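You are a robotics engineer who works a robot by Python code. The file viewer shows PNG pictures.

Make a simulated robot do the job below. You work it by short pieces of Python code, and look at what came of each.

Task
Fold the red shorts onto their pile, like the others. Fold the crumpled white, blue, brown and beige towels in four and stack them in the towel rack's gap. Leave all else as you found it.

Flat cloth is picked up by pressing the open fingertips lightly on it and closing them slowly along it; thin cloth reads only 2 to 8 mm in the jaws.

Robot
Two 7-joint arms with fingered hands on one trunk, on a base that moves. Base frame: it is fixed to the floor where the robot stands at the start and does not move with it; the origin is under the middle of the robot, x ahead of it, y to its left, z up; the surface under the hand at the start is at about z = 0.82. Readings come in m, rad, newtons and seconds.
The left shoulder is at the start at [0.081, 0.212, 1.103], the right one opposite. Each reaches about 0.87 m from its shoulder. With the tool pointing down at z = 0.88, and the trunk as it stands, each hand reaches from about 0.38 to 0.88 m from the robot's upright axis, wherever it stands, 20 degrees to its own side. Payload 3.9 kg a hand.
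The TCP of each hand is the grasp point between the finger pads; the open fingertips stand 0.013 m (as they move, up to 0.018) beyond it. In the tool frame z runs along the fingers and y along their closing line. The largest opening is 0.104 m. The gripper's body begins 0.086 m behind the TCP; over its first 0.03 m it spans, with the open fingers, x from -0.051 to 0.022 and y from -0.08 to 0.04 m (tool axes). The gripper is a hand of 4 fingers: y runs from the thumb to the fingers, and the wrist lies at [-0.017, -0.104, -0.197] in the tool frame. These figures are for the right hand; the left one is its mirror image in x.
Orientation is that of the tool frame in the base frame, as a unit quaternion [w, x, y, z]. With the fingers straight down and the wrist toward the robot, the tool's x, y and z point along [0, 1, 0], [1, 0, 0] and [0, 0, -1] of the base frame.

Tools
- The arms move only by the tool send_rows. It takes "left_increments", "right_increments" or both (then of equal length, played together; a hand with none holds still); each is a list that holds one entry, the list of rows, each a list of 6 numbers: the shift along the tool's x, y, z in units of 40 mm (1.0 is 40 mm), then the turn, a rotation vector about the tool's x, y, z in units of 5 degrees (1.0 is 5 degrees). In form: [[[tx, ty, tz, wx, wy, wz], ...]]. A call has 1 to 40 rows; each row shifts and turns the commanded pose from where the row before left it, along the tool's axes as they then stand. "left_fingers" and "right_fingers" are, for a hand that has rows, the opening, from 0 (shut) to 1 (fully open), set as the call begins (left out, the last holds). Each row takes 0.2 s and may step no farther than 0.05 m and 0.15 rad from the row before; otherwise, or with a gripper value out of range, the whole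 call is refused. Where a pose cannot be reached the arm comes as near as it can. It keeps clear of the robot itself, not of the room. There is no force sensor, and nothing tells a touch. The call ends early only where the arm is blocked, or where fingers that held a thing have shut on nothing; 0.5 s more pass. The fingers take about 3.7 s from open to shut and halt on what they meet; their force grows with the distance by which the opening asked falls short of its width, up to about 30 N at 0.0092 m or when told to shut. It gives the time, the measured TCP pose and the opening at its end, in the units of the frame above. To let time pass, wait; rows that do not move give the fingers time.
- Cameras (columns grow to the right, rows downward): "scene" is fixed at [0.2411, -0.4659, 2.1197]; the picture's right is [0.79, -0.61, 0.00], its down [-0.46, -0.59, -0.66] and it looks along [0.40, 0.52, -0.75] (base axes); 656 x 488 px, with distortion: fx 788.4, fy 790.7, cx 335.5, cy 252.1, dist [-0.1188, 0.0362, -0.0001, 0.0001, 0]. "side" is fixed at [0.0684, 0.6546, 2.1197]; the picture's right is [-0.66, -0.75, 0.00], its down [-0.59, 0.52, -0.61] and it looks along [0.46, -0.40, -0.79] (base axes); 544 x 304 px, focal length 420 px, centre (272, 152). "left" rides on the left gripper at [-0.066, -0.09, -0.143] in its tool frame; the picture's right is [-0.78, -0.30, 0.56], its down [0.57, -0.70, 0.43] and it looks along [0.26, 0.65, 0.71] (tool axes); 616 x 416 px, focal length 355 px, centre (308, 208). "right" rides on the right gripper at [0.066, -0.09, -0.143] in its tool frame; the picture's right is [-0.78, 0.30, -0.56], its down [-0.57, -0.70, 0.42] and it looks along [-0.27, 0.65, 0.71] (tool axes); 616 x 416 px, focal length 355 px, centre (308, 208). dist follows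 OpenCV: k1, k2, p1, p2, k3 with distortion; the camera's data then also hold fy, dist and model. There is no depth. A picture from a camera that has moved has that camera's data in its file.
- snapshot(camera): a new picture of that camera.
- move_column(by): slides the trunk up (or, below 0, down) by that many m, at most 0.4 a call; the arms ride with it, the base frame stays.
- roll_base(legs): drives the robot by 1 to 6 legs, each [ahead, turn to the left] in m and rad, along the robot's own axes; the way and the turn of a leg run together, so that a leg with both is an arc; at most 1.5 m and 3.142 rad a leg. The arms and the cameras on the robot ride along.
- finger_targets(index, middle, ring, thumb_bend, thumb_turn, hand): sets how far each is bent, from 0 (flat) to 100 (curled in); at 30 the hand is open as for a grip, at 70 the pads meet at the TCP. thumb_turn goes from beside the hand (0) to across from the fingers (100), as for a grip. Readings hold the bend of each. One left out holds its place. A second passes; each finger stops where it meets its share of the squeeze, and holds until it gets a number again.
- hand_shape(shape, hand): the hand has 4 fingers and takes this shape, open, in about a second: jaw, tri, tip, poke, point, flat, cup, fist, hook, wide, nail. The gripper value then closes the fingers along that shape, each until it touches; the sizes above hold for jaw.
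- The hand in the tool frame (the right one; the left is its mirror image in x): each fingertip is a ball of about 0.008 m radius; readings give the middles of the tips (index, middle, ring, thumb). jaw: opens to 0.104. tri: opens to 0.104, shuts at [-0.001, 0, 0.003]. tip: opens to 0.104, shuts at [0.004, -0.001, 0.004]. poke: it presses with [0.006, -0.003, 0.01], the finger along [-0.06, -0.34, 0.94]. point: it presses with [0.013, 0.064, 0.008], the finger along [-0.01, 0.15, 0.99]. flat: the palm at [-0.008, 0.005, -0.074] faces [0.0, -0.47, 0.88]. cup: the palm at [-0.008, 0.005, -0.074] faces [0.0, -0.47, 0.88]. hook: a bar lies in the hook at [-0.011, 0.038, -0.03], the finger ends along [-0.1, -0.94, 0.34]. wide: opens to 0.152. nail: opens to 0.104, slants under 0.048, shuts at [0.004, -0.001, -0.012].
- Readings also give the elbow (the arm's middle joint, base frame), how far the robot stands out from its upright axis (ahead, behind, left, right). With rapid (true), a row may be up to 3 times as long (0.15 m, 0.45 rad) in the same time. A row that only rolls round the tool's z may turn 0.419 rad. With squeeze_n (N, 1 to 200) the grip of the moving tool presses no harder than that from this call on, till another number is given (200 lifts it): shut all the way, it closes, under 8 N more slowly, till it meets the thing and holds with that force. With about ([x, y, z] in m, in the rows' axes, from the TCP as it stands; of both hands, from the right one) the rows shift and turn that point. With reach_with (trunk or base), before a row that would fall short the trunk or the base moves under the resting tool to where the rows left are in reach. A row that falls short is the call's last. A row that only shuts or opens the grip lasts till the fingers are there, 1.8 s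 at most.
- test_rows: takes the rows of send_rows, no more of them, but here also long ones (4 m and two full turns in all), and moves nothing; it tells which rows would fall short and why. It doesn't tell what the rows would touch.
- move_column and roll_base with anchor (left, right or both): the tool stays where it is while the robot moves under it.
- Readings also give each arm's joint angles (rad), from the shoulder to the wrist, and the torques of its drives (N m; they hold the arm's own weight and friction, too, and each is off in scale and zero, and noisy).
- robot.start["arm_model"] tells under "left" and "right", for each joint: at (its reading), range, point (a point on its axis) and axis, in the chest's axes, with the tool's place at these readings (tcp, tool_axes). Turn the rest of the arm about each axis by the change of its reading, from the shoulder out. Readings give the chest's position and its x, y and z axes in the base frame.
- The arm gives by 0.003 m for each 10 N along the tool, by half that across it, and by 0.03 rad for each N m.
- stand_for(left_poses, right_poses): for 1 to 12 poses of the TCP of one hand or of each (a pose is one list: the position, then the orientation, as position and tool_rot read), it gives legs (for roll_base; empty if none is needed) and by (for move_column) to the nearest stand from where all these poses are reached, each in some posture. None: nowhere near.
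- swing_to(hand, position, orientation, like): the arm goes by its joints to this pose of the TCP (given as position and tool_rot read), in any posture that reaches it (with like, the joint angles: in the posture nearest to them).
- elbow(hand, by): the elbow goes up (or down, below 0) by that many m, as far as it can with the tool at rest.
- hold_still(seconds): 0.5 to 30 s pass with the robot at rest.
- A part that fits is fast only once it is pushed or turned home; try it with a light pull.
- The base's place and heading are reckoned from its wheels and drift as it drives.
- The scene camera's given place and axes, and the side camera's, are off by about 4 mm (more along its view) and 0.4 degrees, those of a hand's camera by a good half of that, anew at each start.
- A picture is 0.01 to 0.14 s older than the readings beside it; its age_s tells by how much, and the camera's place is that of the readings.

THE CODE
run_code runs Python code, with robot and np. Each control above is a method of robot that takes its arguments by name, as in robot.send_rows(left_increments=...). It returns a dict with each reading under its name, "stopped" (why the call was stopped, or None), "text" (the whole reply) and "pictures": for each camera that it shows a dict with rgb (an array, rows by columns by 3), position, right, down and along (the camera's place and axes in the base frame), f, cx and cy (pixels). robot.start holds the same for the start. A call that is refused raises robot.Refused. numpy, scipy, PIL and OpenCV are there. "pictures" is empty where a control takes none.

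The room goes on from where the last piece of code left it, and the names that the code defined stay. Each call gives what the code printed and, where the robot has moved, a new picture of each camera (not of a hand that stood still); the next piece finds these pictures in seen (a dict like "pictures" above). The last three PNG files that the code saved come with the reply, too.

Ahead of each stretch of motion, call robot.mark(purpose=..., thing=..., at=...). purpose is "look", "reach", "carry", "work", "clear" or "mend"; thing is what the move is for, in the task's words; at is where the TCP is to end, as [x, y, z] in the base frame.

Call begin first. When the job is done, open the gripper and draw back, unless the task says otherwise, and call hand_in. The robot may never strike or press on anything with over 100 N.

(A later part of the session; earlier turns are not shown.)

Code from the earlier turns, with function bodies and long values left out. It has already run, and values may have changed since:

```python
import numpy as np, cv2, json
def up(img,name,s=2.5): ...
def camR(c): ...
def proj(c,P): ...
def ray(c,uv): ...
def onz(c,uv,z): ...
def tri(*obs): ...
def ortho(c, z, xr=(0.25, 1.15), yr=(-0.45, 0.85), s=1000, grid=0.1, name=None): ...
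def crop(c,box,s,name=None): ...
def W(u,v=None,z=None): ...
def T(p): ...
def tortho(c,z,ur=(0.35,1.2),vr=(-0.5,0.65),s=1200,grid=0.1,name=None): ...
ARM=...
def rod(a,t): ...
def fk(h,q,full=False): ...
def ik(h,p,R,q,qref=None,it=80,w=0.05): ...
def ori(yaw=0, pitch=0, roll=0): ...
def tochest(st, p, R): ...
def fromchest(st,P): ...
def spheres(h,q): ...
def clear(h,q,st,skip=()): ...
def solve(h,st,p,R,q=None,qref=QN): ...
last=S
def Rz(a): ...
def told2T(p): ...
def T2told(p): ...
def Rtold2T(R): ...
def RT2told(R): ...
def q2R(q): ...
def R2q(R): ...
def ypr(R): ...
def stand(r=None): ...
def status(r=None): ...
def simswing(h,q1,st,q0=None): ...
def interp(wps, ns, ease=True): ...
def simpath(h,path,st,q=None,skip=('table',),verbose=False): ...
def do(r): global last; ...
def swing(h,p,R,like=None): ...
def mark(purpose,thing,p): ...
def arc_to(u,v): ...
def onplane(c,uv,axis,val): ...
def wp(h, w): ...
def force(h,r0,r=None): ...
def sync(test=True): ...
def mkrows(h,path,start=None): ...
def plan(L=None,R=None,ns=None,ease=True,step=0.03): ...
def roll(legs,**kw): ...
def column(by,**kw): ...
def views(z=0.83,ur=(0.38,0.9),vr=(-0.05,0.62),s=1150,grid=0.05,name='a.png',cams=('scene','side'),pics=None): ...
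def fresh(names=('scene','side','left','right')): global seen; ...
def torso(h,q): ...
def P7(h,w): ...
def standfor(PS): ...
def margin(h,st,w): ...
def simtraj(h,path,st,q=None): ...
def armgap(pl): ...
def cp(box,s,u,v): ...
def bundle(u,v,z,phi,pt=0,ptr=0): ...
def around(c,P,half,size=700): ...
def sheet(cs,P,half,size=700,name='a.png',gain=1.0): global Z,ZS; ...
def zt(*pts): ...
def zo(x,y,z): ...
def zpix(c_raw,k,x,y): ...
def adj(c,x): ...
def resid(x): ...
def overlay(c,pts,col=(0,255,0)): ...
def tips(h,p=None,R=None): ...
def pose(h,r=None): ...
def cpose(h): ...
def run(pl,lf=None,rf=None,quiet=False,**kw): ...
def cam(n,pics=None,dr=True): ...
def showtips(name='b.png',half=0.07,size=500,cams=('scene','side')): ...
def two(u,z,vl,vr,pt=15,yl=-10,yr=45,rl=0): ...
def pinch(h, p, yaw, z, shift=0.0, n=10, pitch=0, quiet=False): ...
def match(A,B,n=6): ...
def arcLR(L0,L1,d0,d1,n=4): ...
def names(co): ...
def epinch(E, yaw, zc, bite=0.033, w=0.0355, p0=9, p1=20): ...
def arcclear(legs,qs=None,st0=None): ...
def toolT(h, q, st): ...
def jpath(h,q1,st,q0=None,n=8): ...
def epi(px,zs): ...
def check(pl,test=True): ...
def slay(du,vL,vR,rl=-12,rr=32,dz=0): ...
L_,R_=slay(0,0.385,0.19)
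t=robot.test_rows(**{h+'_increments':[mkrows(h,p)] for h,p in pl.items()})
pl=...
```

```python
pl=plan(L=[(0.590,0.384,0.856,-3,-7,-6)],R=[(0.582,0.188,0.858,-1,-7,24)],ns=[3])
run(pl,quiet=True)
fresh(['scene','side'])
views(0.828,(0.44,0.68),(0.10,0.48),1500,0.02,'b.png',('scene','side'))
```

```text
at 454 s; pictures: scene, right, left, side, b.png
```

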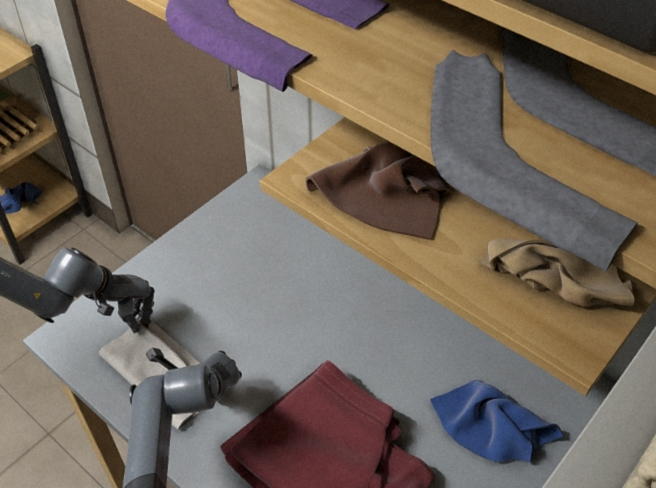

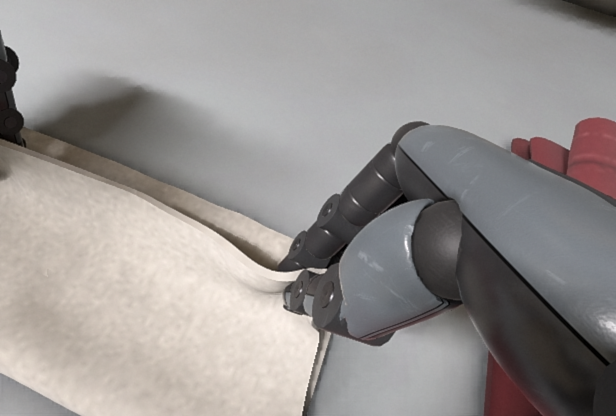

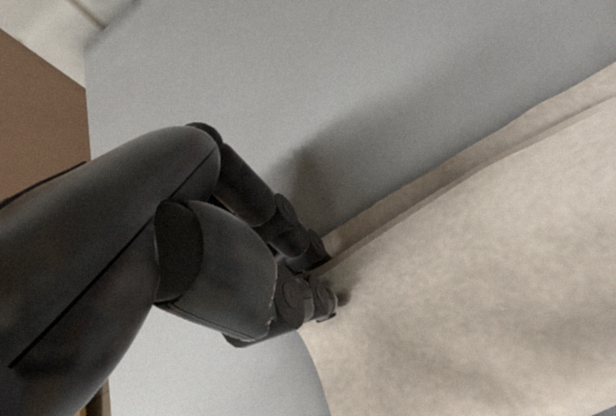

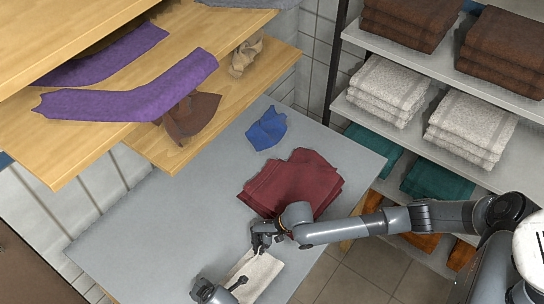

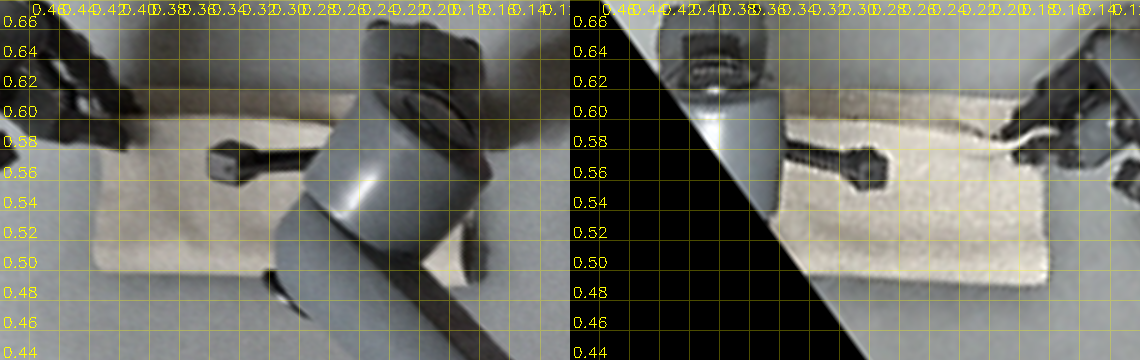

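```python
pl=plan(L=[(0.606,0.384,0.858,-3,-7,-6),(0.618,0.386,0.895,-10,-4,-4),(0.565,0.415,0.90,-88,5,0)],
        R=[(0.598,0.188,0.860,-1,-7,24),(0.608,0.18,0.90,-1,-4,22),(0.50,0.06,0.97,0,10,0)],ns=[6,3,14])
if check(pl):
    mark('clear','white towel',(0.565,0.415,0.90))
    run(pl,lf=0.33,rf=0.33)
    fresh()
    views(0.828,(0.42,0.70),(0.10,0.50),1500,0.05,'a.png',('scene','side','left','right'))
```

```text
left 23 rows; max step 0.018 0.126 [ 1.37  0.61 -2.54  0.73  0.48  1.09  0.91] err 0.0002 clr 0.245 ('low', 20, 8)
right 23 rows; max step 0.018 0.041 [ 0.22  0.73 -0.73  2.06 -0.02 -1.22  1.08] err 0.0002 clr 0.215 ('low', 20, 10)
arm gap 0.09 0 [21, 21]
every row is in reach
t 458.9 stopped None
  left [0.566 0.415 0.9  ] err [ 0.9  0.3 -0.2] ypr [-88.3   5.    0.3] w 0.0355 bend [57, 57, 57, 56] q [ 1.1  0.6 -1.2  0.7  2.2 -1.2 -1.6] clr 0.282 low
  right [0.5   0.059 0.969] err [-0.4 -0.5 -0.6] ypr [ 0.  10.2  0.4] w 0.0343 bend [56, 57, 57, 57] q [ 0.2  0.7 -0.7  2.1 -0.  -1.2  1.1] clr 0.239 rack2
at 459 s; pictures: scene, right, left, side, a.png
```

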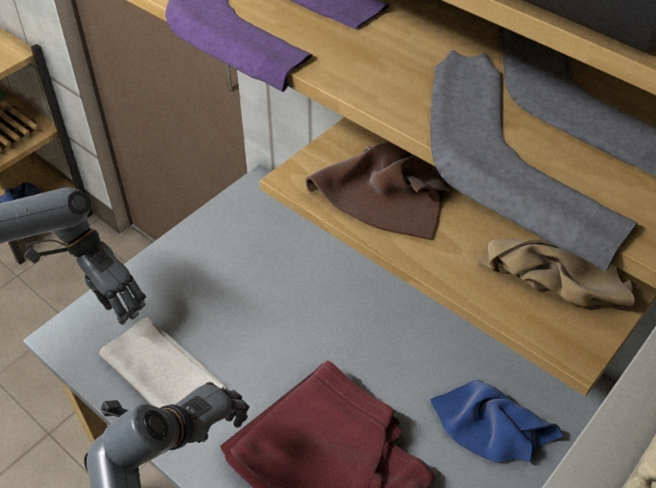

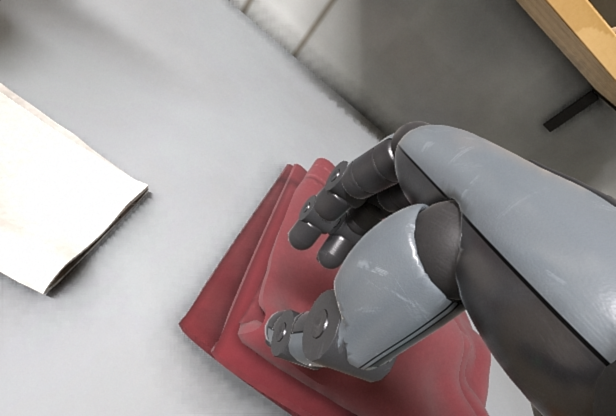

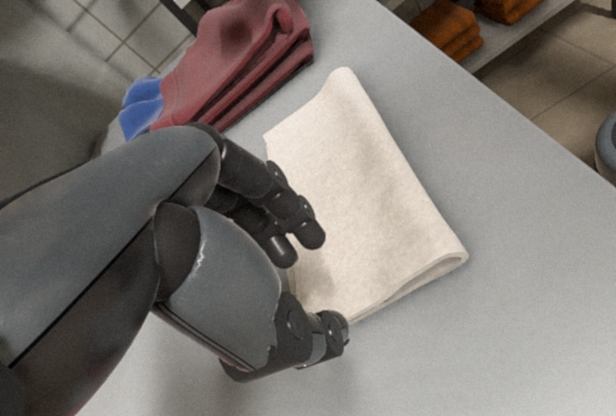

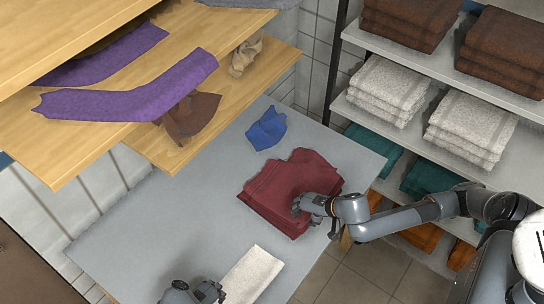

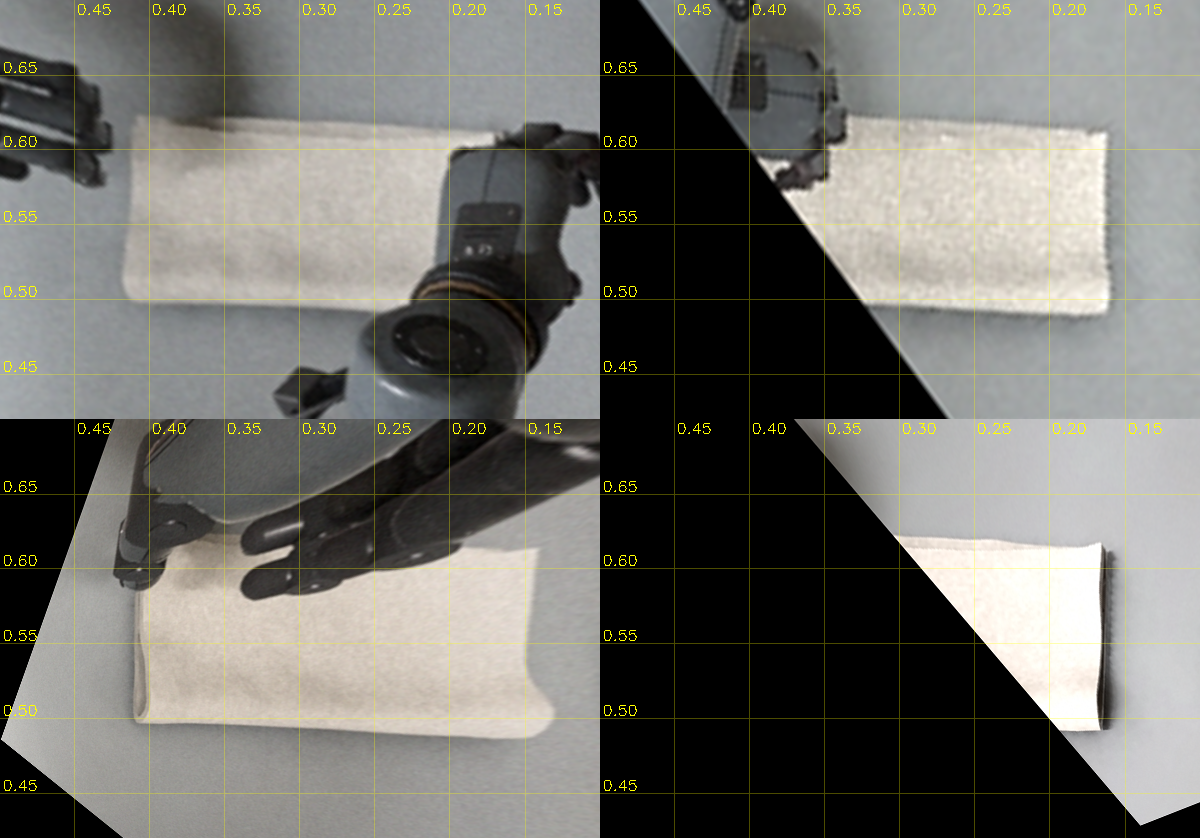

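```python
w0,ws,ns=epinch((0.557,0.409),-92,0.8355,0.033,0.0355,5,5)
print(w0,ws,ns)
up=list(w0); up[2]=0.86
pl=plan(L=[tuple(up),w0],ns=[3,4])
if check(pl):
    mark('reach','white towel',w0[:3])
    run(pl)
    fresh(['left','scene'])
    sheet([cam('scene'),cam('left')],np.array([0.557,0.40,0.83]),0.07,600,'a.png',1.0)
    print(tips('left').round(4))
```

```text
(0.5567383423879668, 0.4015071063484142, 0.8355, -92, 5, 0) [(0.5566861923475952, 0.4000137245836173, 0.8355, -92, 5, 0), (0.5564384796558298, 0.3929201612008319, 0.8355, -92, 5.0, 0), (0.5561386169236928, 0.3843332160532496, 0.8355, -92, 5, 0), (0.5561386169236928, 0.3843332160532496, 0.8355, -92, 5, 0)] [1, 3, 3, 2]
left 7 rows; max step 0.017 0.031 [ 0.99  0.33 -0.6   0.36  1.6  -1.34 -1.8 ] err 0.0032 clr 0.278 ('low', 13, 4)
arm gap 0.27 6 [9, 21]
left hand would fall short: row 4, 5, 6 (row 4: the arm is stretched; short by 0.009 m and 0.0 rad; the last pose is in reach with the trunk moved by -0.05 m; with reach_with the robot looks for a place from which the rows are in reach)
at 459 s; pictures: scene, side
```

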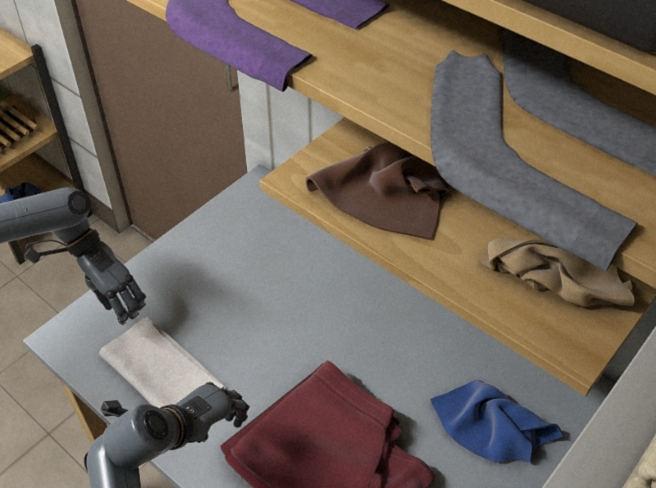

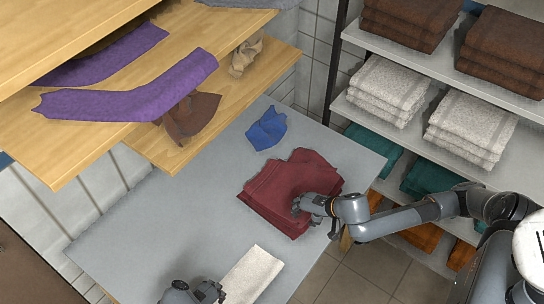

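```python
s=stand()
qL=np.array(last['left_joint angles']);qR=np.array(last['right_joint angles'])
print(ARM['right'] if isinstance(ARM,dict) and len(str(ARM['right']))<1500 else '')
for cz in (1.316,1.22,1.12):
    st=(s[0],s[1],s[2],cz); print('chest',cz)
    for p,o in [((0.556,0.40,0.835),(-92,5,0)),((0.556,0.185,0.86),(-92,-5,0))]:
        q,e=solve('left',st,np.array(p),ori(*o),q=qL,qref=qL);print(' L',p,o,q.round(2),round(e,4))
    for p,o in [((0.53,0.22,0.85),(20,15,0)),((0.395,0.22,0.835),(0,70,0)),((0.395,0.22,0.835),(20,70,0)),((0.395,0.22,0.835),(35,70,0)),((0.395,0.22,0.835),(20,55,0))]:
        q,e=solve('right',st,np.array(p),ori(*o),q=qR);print(' R',p,o,q.round(2),round(e,4))
    for hd in (-60,-75):
        st=(s[0],s[1],hd,cz)
        for p,o in [((-0.09,-0.66,0.97),(-90,50,0)),((-0.09,-0.59,0.895),(-90,35,0))]:
            q,e=solve('right',st,np.array(p),ori(*o),q=qR);print(' R rack',hd,p,o,q.round(2),round(e,4),clear('right',q,st))
```

```text
{'q0': array([ 2.297,  0.699, -1.009,  0.38 , -1.861,  1.835, -2.961]), 'rng': array([[-1.152,  2.967],
       [-0.401,  2.566],
       [-2.566,  2.566],
       [ 0.035,  2.513],
       [-2.862,  2.862],
       [-2.007,  2.007],
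       [-3.002,  3.002]]), 'p': array([[ 0.07 , -0.154,  0.   ],
       [ 0.085, -0.213,  0.033],
       [ 0.145, -0.23 ,  0.093],
       [ 0.281, -0.24 ,  0.246],
       [ 0.357, -0.25 ,  0.329],
       [ 0.488, -0.15 ,  0.504],
       [ 0.521, -0.15 ,  0.46 ]]), 'a': array([[-0.   , -0.955,  0.295],
       [ 0.664, -0.221, -0.714],
       [ 0.689, -0.19 ,  0.7  ],
       [-0.717, -0.322,  0.618],
       [ 0.599,  0.168,  0.783],
       [-0.136,  0.985, -0.107],
       [ 0.605, -0.003, -0.797]]), 'tcp': array([ 0.593, -0.134,  0.308]), 'R': array([[ 0.007,  1.   ,  0.004],
       [ 1.   , -0.007,  0.002],
       [ 0.002,  0.003, -1.   ]])}
chest 1.316
 L (0.556, 0.4, 0.835) (-92, 5, 0) [ 1.    0.35 -0.71  0.36  1.71 -1.32 -1.8 ] 0.0026
 L (0.556, 0.185, 0.86) (-92, -5, 0) [ 1.2   0.21 -1.4   0.71  1.95 -0.93 -1.19] 0.0001
 R (0.53, 0.22, 0.85) (20, 15, 0) [ 0.18  0.1  -0.66  1.43 -0.3  -0.7   0.65] 0.0001
 R (0.395, 0.22, 0.835) (0, 70, 0) [ 0.36  0.16 -1.61  0.83 -1.39 -1.67  2.45] 0.0
 R (0.395, 0.22, 0.835) (20, 70, 0) [ 0.45  0.37 -1.7   0.98 -1.55 -1.49  2.62] 0.0002
 R (0.395, 0.22, 0.835) (35, 70, 0) [ 0.56  0.46 -1.81  0.99 -1.66 -1.42  2.82] 0.0
 R (0.395, 0.22, 0.835) (20, 55, 0) [ 0.38  0.53 -1.55  1.29 -1.48 -1.2   2.41] 0.0002
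 R rack -60 (-0.09, -0.66, 0.97) (-90, 50, 0) [ 0.37  0.75 -0.6   1.06 -1.07 -0.72  2.16] 0.0 (np.float64(0.052), 'rack1', 13)
 R rack -60 (-0.09, -0.59, 0.895) (-90, 35, 0) [ 0.14  0.49 -0.28  1.23 -0.92 -0.61  1.65] 0.0 (np.float64(0.029), 'rack1', 22)
 R rack -75 (-0.09, -0.66, 0.97) (-90, 50, 0) [ 0.74  0.5  -0.96  0.72 -1.08 -0.68  2.29] 0.0 (np.float64(0.056), 'rack1', 13)
 R rack -75 (-0.09, -0.59, 0.895) (-90, 35, 0) [ 0.46  0.37 -0.61  0.96 -0.93 -0.6   1.76] 0.0 (np.float64(0.029), 'rack1', 22)
chest 1.22
 L (0.556, 0.4, 0.835) (-92, 5, 0) [ 1.09  0.77 -1.2   1.    2.17 -1.17 -1.5 ] 0.0001
 L (0.556, 0.185, 0.86) (-92, -5, 0) [ 1.32  0.45 -1.4   1.1   1.93 -0.96 -0.95] 0.0001
 R (0.53, 0.22, 0.85) (20, 15, 0) [ 0.25  0.19 -0.69  1.71 -0.17 -0.98  0.6 ] 0.0
 R (0.395, 0.22, 0.835) (0, 70, 0) [ 0.34  0.38 -1.49  1.34 -1.48 -1.6   2.15] 0.0001
 R (0.395, 0.22, 0.835) (20, 70, 0) [ 0.43  0.61 -1.55  1.46 -1.6  -1.37  2.37] 0.0002
 R (0.395, 0.22, 0.835) (35, 70, 0) [ 0.57  0.72 -1.65  1.47 -1.7  -1.26  2.61] 0.0002
 R (0.395, 0.22, 0.835) (20, 55, 0) [ 0.28  0.68 -1.36  1.69 -1.46 -1.06  2.14] 0.0002
 R rack -60 (-0.09, -0.66, 0.97) (-90, 50, 0) [ 0.27  0.56 -0.16  1.33 -0.94 -0.61  1.55] 0.0 (np.float64(0.042), 'rack1', 13)
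 R rack -60 (-0.09, -0.59, 0.895) (-90, 35, 0) [ 0.12  0.36 -0.08  1.54 -0.64 -0.71  1.1 ] 0.0001 (np.float64(0.029), 'rack1', 22)
 R rack -75 (-0.09, -0.66, 0.97) (-90, 50, 0) [ 0.61  0.45 -0.53  1.06 -0.97 -0.61  1.72] 0.0 (np.float64(0.043), 'rack1', 13)
 R rack -75 (-0.09, -0.59, 0.895) (-90, 35, 0) [ 0.39  0.28 -0.36  1.3  -0.68 -0.69  1.18] 0.0001 (np.float64(0.029), 'rack1', 22)
chest 1.12
 L (0.556, 0.4, 0.835) (-92, 5, 0) [ 1.19  0.94 -1.17  1.22  2.2  -1.23 -1.33] 0.0001
 L (0.556, 0.185, 0.86) (-92, -5, 0) [ 1.44  0.57 -1.34  1.26  1.96 -1.06 -0.82] 0.0001
 R (0.53, 0.22, 0.85) (20, 15, 0) [ 0.38  0.22 -0.65  1.9  -0.05 -1.25  0.57] 0.0
 R (0.395, 0.22, 0.835) (0, 70, 0) [ 0.32  0.49 -1.38  1.71 -1.49 -1.52  1.88] 0.0001
 R (0.395, 0.22, 0.835) (20, 70, 0) [ 0.36  0.75 -1.37  1.83 -1.57 -1.21  2.14] 0.0002
 R (0.395, 0.22, 0.835) (35, 70, 0) [ 0.49  0.91 -1.43  1.85 -1.67 -1.05  2.44] 0.0
 R (0.395, 0.22, 0.835) (20, 55, 0) [ 0.12  0.71 -1.13  2.01 -1.35 -0.91  1.81] 0.0002
 R rack -60 (-0.09, -0.66, 0.97) (-90, 50, 0) [ 0.35  0.46  0.    1.54 -0.62 -0.7   1.02] 0.0001 (np.float64(0.051), 'rack1', 13)
 R rack -60 (-0.09, -0.59, 0.895) (-90, 35, 0) [ 0.19  0.43 -0.05  1.76 -0.41 -0.95  0.87] 0.0001 (np.float64(0.029), 'rack1', 22)
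 R rack -75 (-0.09, -0.66, 0.97) (-90, 50, 0) [ 0.63  0.35 -0.3   1.27 -0.71 -0.66  1.17] 0.0002 (np.float64(0.047), 'rack1', 13)
 R rack -75 (-0.09, -0.59, 0.895) (-90, 35, 0) [ 0.46  0.31 -0.32  1.52 -0.44 -0.91  0.92] 0.0001 (np.float64(0.029), 'rack1', 22)
at 459 s; pictures: none, as the robot has not moved
```

```python
mark('reach','white towel',w0[:3])
column(-0.10,anchor='both')
pl=plan(L=[tuple(up),w0],ns=[3,4])
if check(pl):
    run(pl)
    fresh(['left','scene'])
    sheet([cam('scene'),cam('left')],np.array([0.557,0.40,0.83]),0.07,600,'a.png',1.0)
    print(tips('left').round(4))
```

```text
t 461.0 stopped None stand [-0.058  0.188  3.35   1.216] out [0.7, 0.24, 0.44, 0.48]
  left [0.566 0.416 0.9  ] ypr [-88.2   4.9   0.3] w 0.0355 bend [57.0, 57.0, 57.0, 56.0, 100.0] q [ 1.17  0.88 -1.18  1.06  2.21 -1.21 -1.4 ] clr (np.float64(0.281), 'low', 19)
  right [0.5   0.06  0.971] ypr [-0.2 10.2  0.4] w 0.0343 bend [56.0, 57.0, 57.0, 57.0, 100.0] q [ 0.34  0.77 -0.61  2.24  0.17 -1.45  1.01] clr (np.float64(0.252), 'rack1', 5)
left 7 rows; max step 0.017 0.030 [ 1.1   0.78 -1.21  1.    2.19 -1.17 -1.5 ] err 0.0002 clr 0.291 ('low', 19, 0)
arm gap 0.285 1 [20, 20]
every row is in reach
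t 462.7 stopped None
  left [0.557 0.401 0.839] err [ 0.2 -0.9  3.4] ypr [-91.8   5.4  -0. ] w 0.0359 bend [57, 57, 57, 56] q [ 1.1  0.7 -1.2  0.9  2.2 -1.2 -1.5] clr 0.29 low
[[0.547 0.376 0.837]
 [0.567 0.376 0.837]
 [0.589 0.375 0.841]
 [0.558 0.426 0.834]]
at 463 s; pictures: scene, left, side, a.png
```

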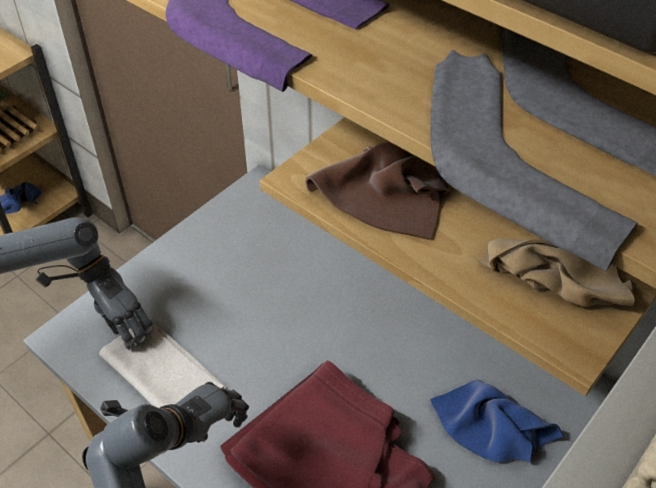

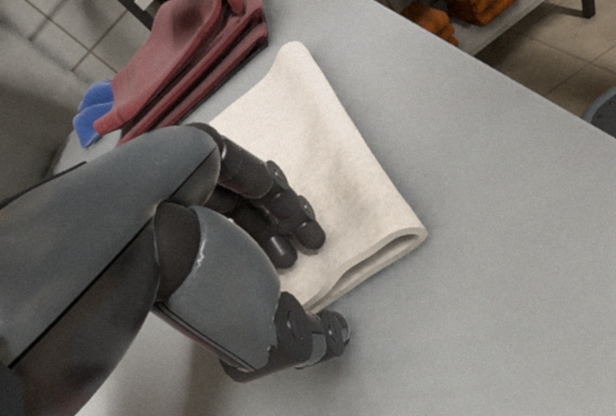

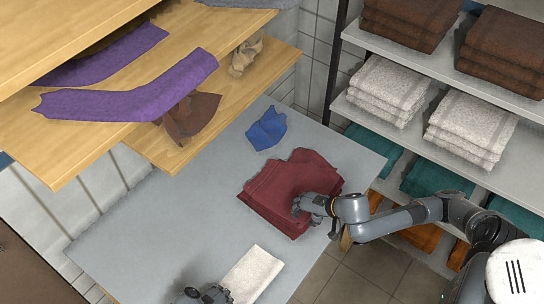

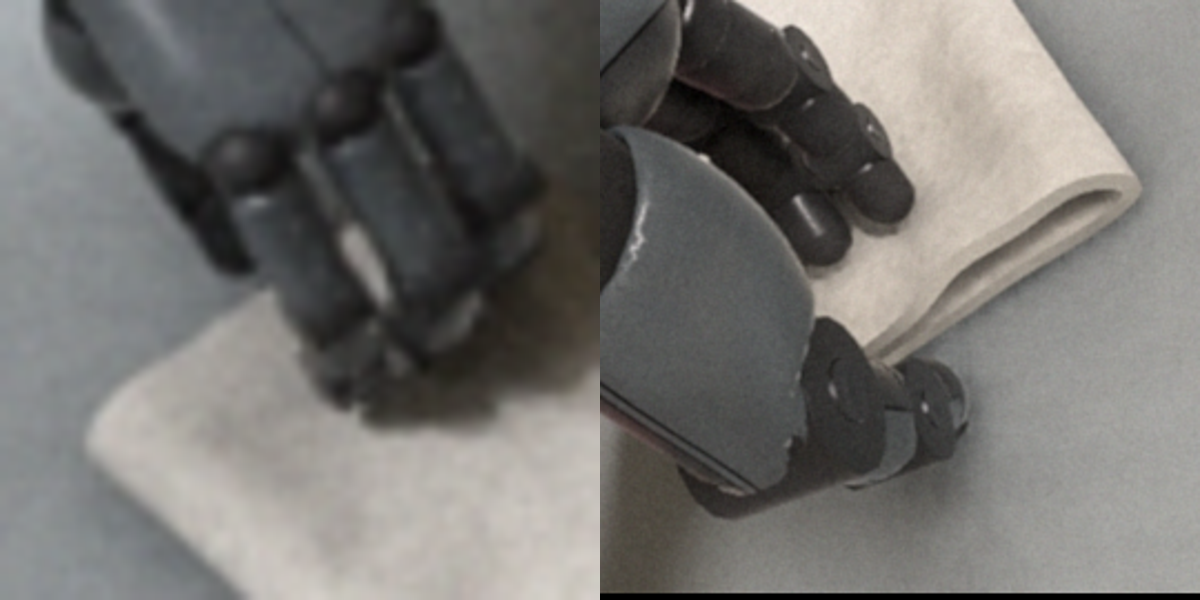

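```python
w0,ws,ns=epinch((0.557,0.409),-92,0.8335,0.033,0.0355,5,5)
mark('work','white towel',ws[-1][:3])
run(plan(L=ws,ns=ns,ease=False),lf=0.0)
fresh(['left','scene']); c1=cam('left'); s1=cam('scene')
sheet([s1,c1],np.array([0.557,0.39,0.835]),0.07,600,'a.png',1.0)
```

```text
t 465.0 stopped None
  left [0.557 0.382 0.84 ] err [ 0.5 -1.9  6.5] ypr [-91.8   5.5   0.1] w 0.0 bend [70, 71, 72, 70] q [ 1.1  0.7 -1.2  1.   2.2 -1.2 -1.5] clr 0.28 low
at 465 s; pictures: scene, left, side, a.png
```

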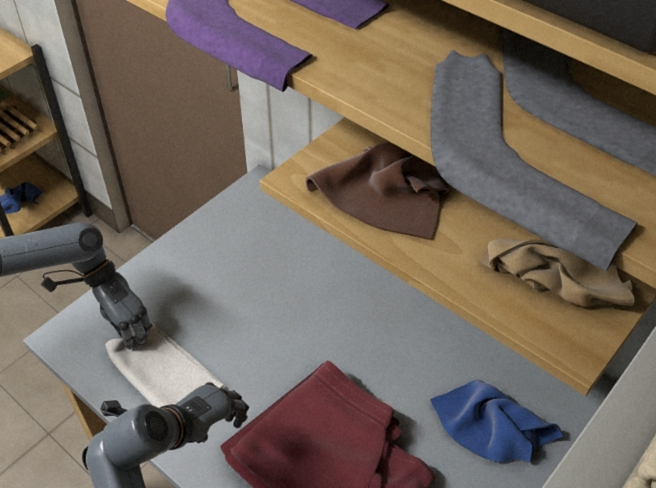

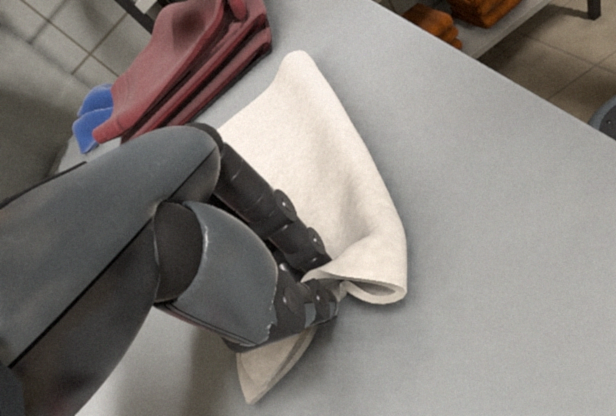

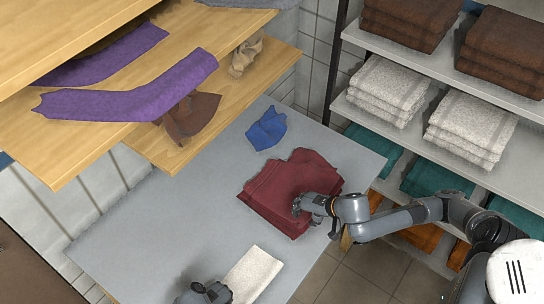

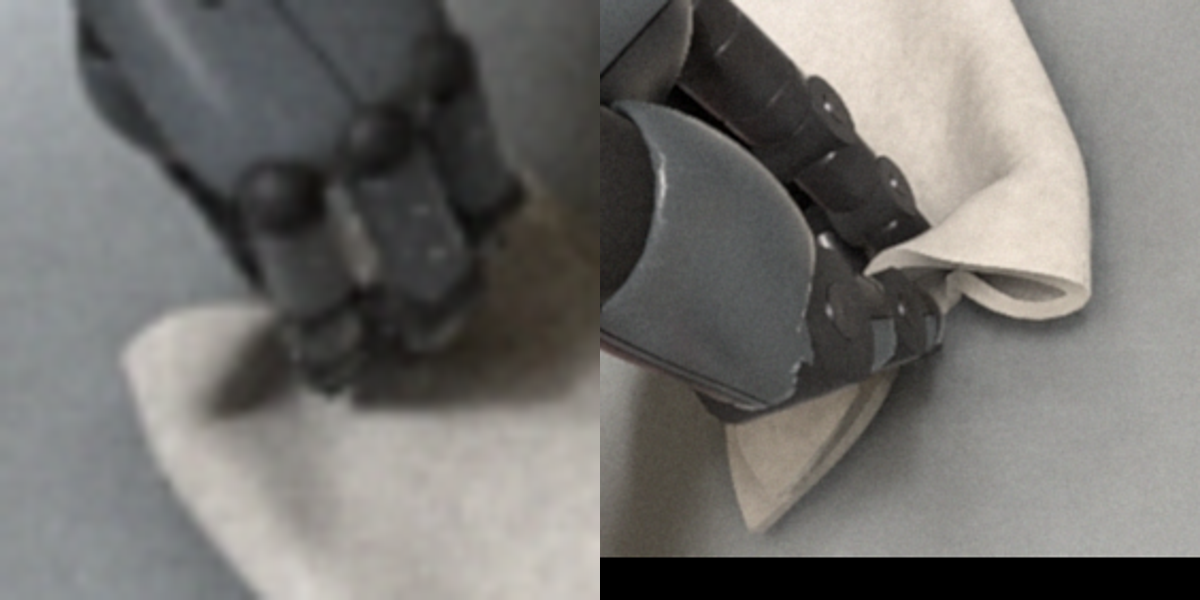

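```python
pl=plan(L=[(0.556,0.378,0.862,-92,5,0),(0.556,0.36,0.888,-92,5,0)],ns=[4,3])
run(pl)
fresh()
sheet([cam('scene'),cam('left'),cam('right'),cam('side')],np.array([0.557,0.36,0.86]),0.09,600,'a.png',1.0)
```

```text
t 466.8 stopped None
  left [0.557 0.36  0.888] err [ 0.7 -0.1  0.5] ypr [-91.6   5.1  -0. ] w 0.0 bend [70, 71, 72, 69] q [ 1.2  0.8 -1.2  1.1  2.2 -1.2 -1.3] clr 0.266 low
at 467 s; pictures: scene, left, side, a.png
```

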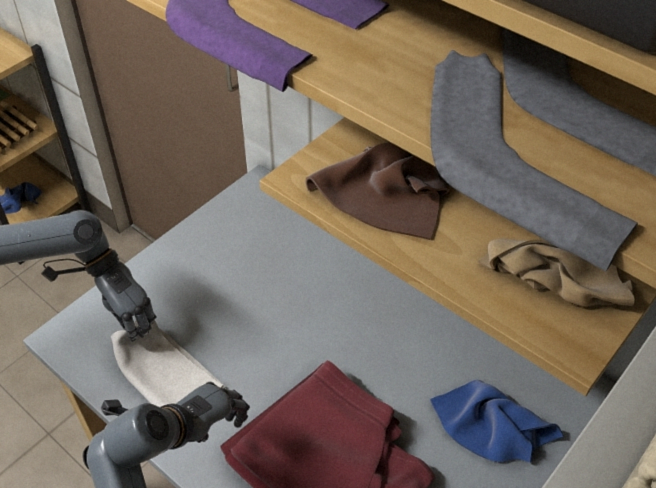

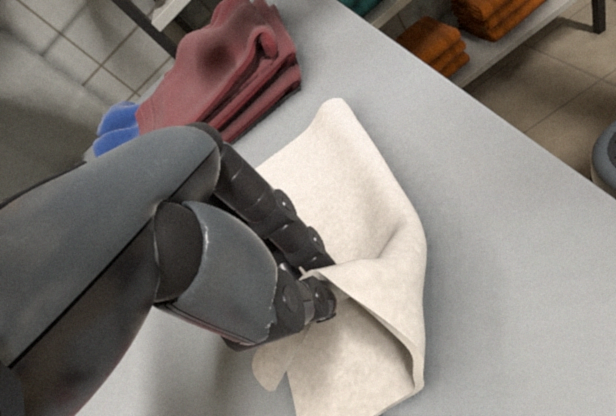

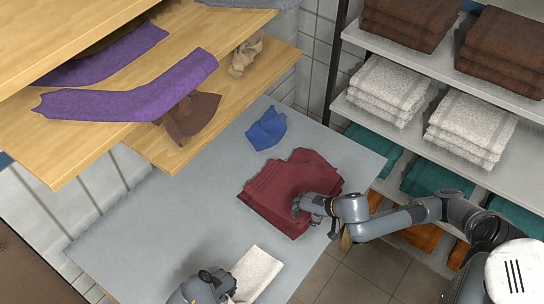

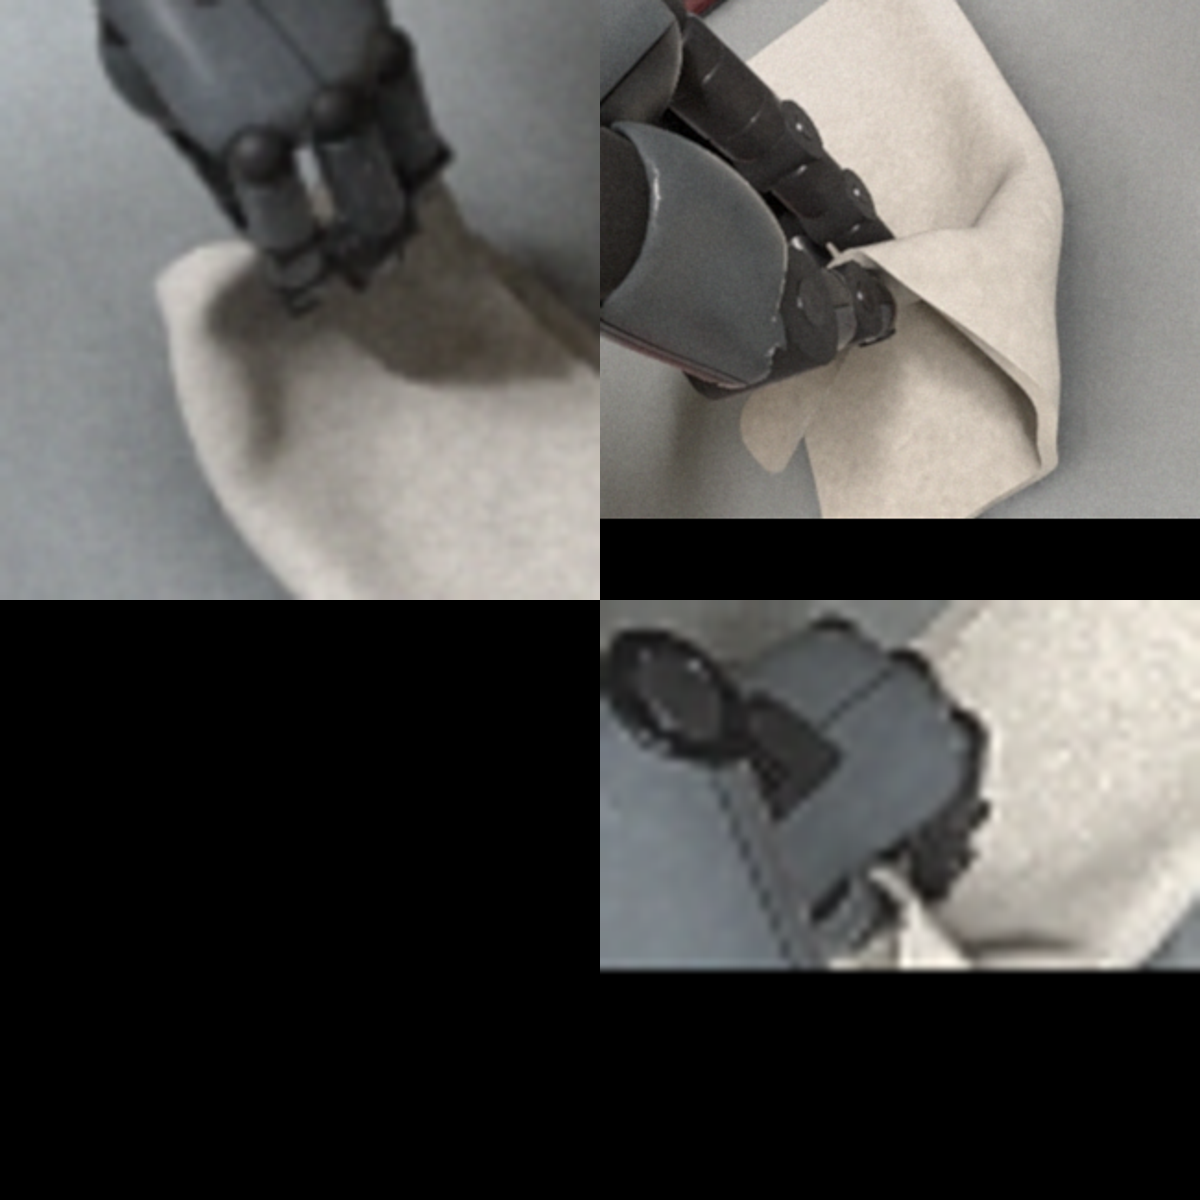

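```python
mark('mend','white towel',(0.557,0.395,0.875))
pl=plan(L=[(0.557,0.378,0.866,-92,5,0),(0.557,0.387,0.848,-92,5,0)],ns=[3,3])
run(pl,quiet=True)
pl=plan(L=[(0.557,0.405,0.849,-92,5,0),(0.557,0.405,0.862,-92,5,0),(0.557,0.392,0.875,-92,5,0)],ns=[5,3,3])
run(pl,lf=0.53)
fresh()
views(0.828,(0.42,0.70),(0.10,0.50),1500,0.05,'a.png',('scene','left'))
sheet([cam('scene'),cam('left')],np.array([0.557,0.39,0.835]),0.08,600,'b.png',1.0)
```

```text
t 471.1 stopped None
  left [0.558 0.392 0.875] err [ 0.8 -0.1 -0.2] ypr [-91.8   5.1  -0.1] w 0.0562 bend [49, 49, 49, 48] q [ 1.1  0.8 -1.2  1.   2.2 -1.2 -1.4] clr 0.283 low
at 471 s; pictures: scene, left, side, a.png, b.png
```

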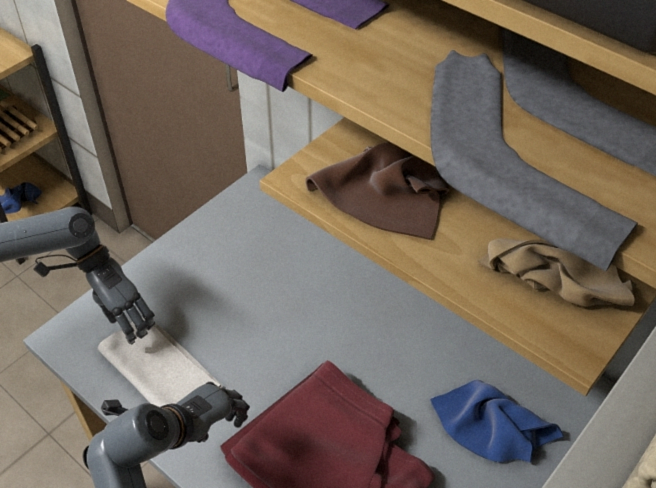

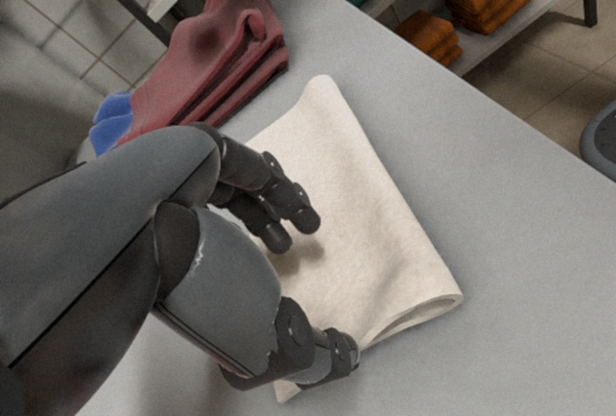

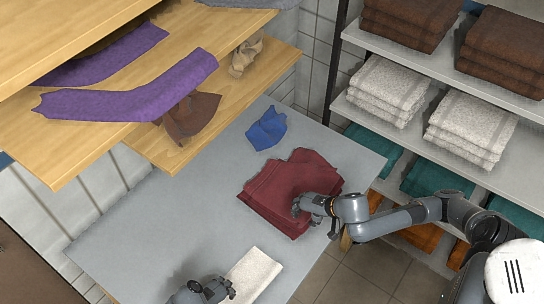

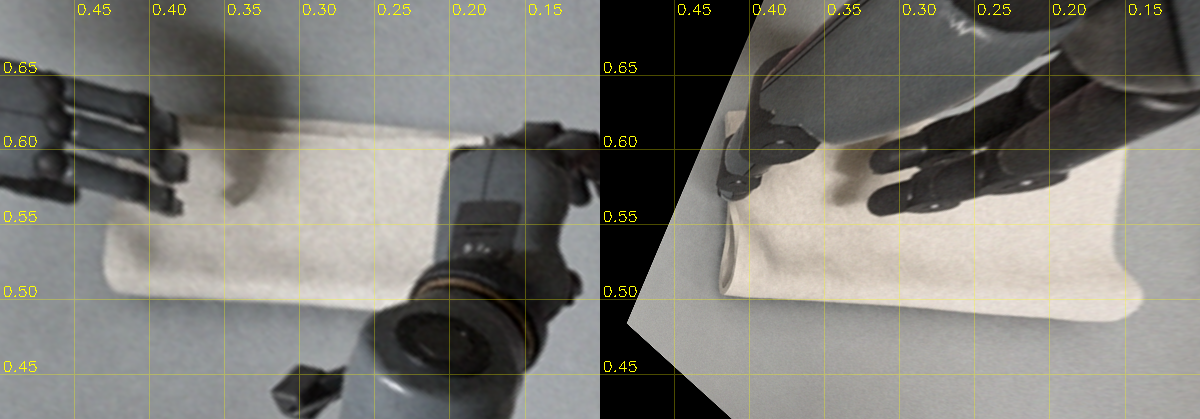

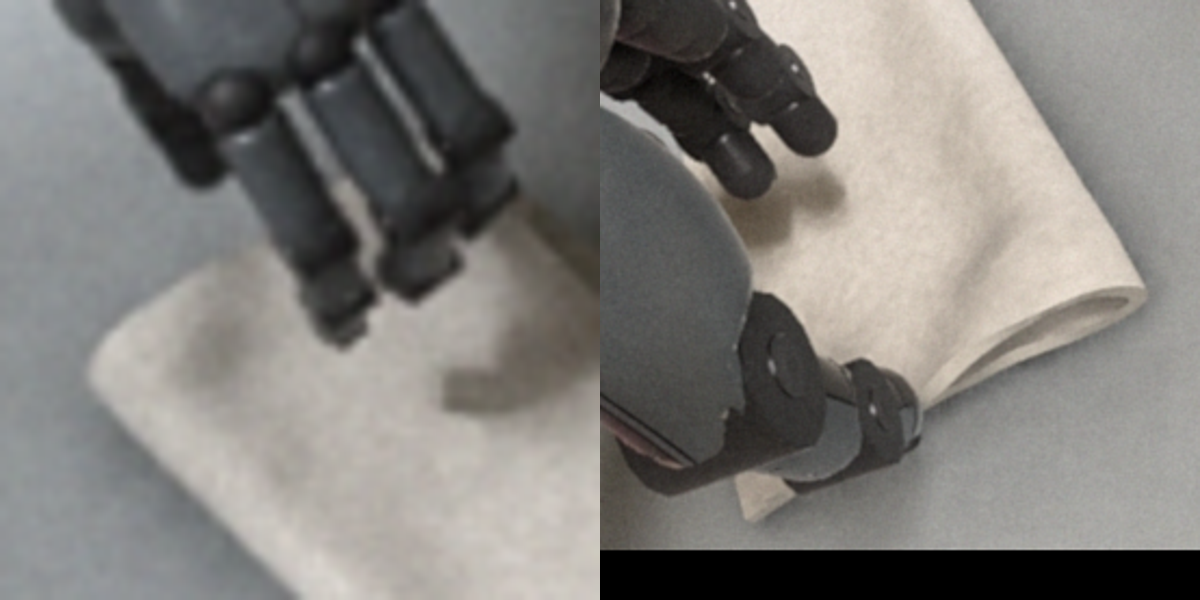

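```python
w0,ws,ns=epinch((0.560,0.416),-93,0.834,0.052,0.056,4,9)
print(np.round(w0,3),ns)
mark('reach','white towel',w0[:3])
run(plan(L=[w0],ns=[5]))
print(tips('left').round(4))
mark('work','white towel',ws[-1][:3])
run(plan(L=ws,ns=ns,ease=False),lf=0.0)
print(tips('left').round(4))
fresh(['left','scene'])
sheet([cam('scene'),cam('left')],np.array([0.557,0.38,0.835]),0.07,600,'a.png',1.0)
```

```text
[  0.559   0.4     0.834 -93.      4.      0.   ] [1, 5, 5, 2]
t 472.6 stopped None
  left [0.559 0.398 0.839] err [ 0.  -1.5  5. ] ypr [-92.7   4.1  -0.1] w 0.0558 bend [49, 49, 49, 48] q [ 1.1  0.7 -1.2  0.9  2.2 -1.2 -1.5] clr 0.282 low
[[0.548 0.364 0.838]
 [0.569 0.361 0.838]
 [0.591 0.36  0.841]
 [0.56  0.434 0.833]]
t 475.7 stopped None
  left [0.559 0.374 0.841] err [1.2 1.2 6.6] ypr [-92.8   8.7  -0. ] w 0.0 bend [71, 70, 72, 68] q [ 1.1  0.7 -1.1  0.9  2.2 -1.2 -1.6] clr 0.277 low
[[0.553 0.374 0.838]
 [0.57  0.367 0.838]
 [0.588 0.372 0.84 ]
 [0.559 0.392 0.834]]
at 476 s; pictures: scene, left, side, a.png
```

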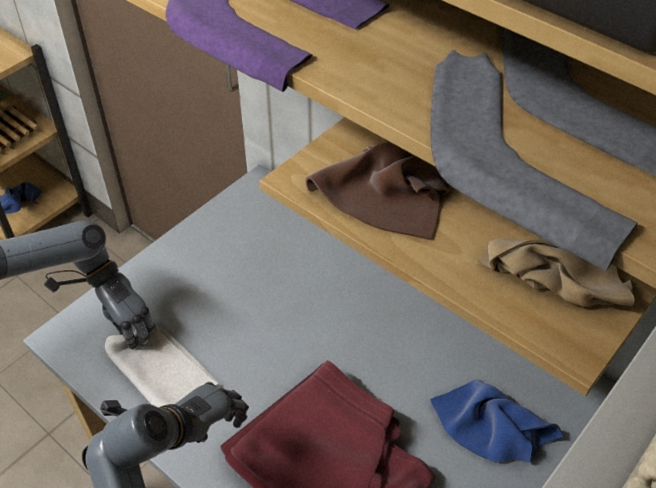

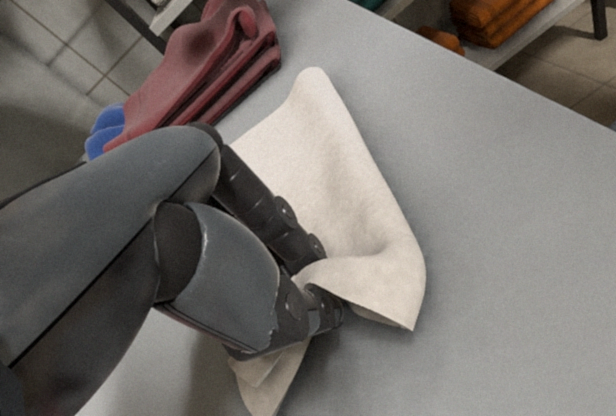

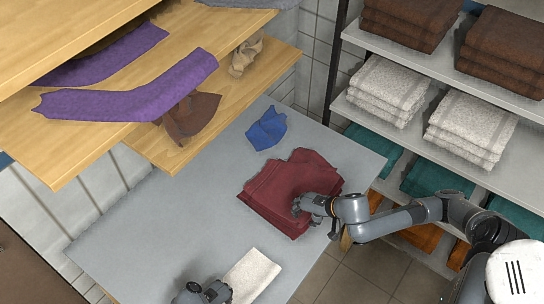

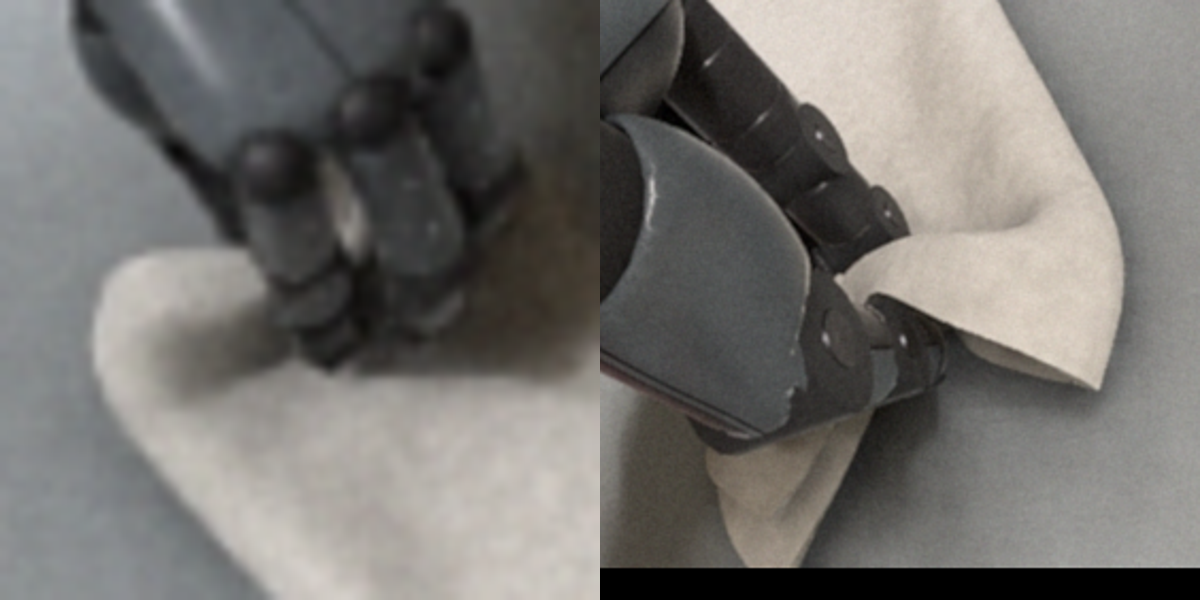

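```python
pl=plan(L=[(0.558,0.372,0.845,-93,8,0),(0.558,0.368,0.862,-93,7,0),(0.557,0.355,0.883,-93,6,0)],ns=[3,2,3])
run(pl)
fresh()
sheet([cam('scene'),cam('left')],np.array([0.557,0.36,0.86]),0.09,600,'a.png',1.0)
```

```text
t 477.9 stopped None
  left [0.558 0.355 0.884] err [0.9 0.  0.7] ypr [-92.9   6.3   0.1] w 0.0 bend [70, 71, 72, 66] q [ 1.2  0.8 -1.2  1.1  2.2 -1.2 -1.4] clr 0.262 low
at 478 s; pictures: scene, left, side, a.png
```

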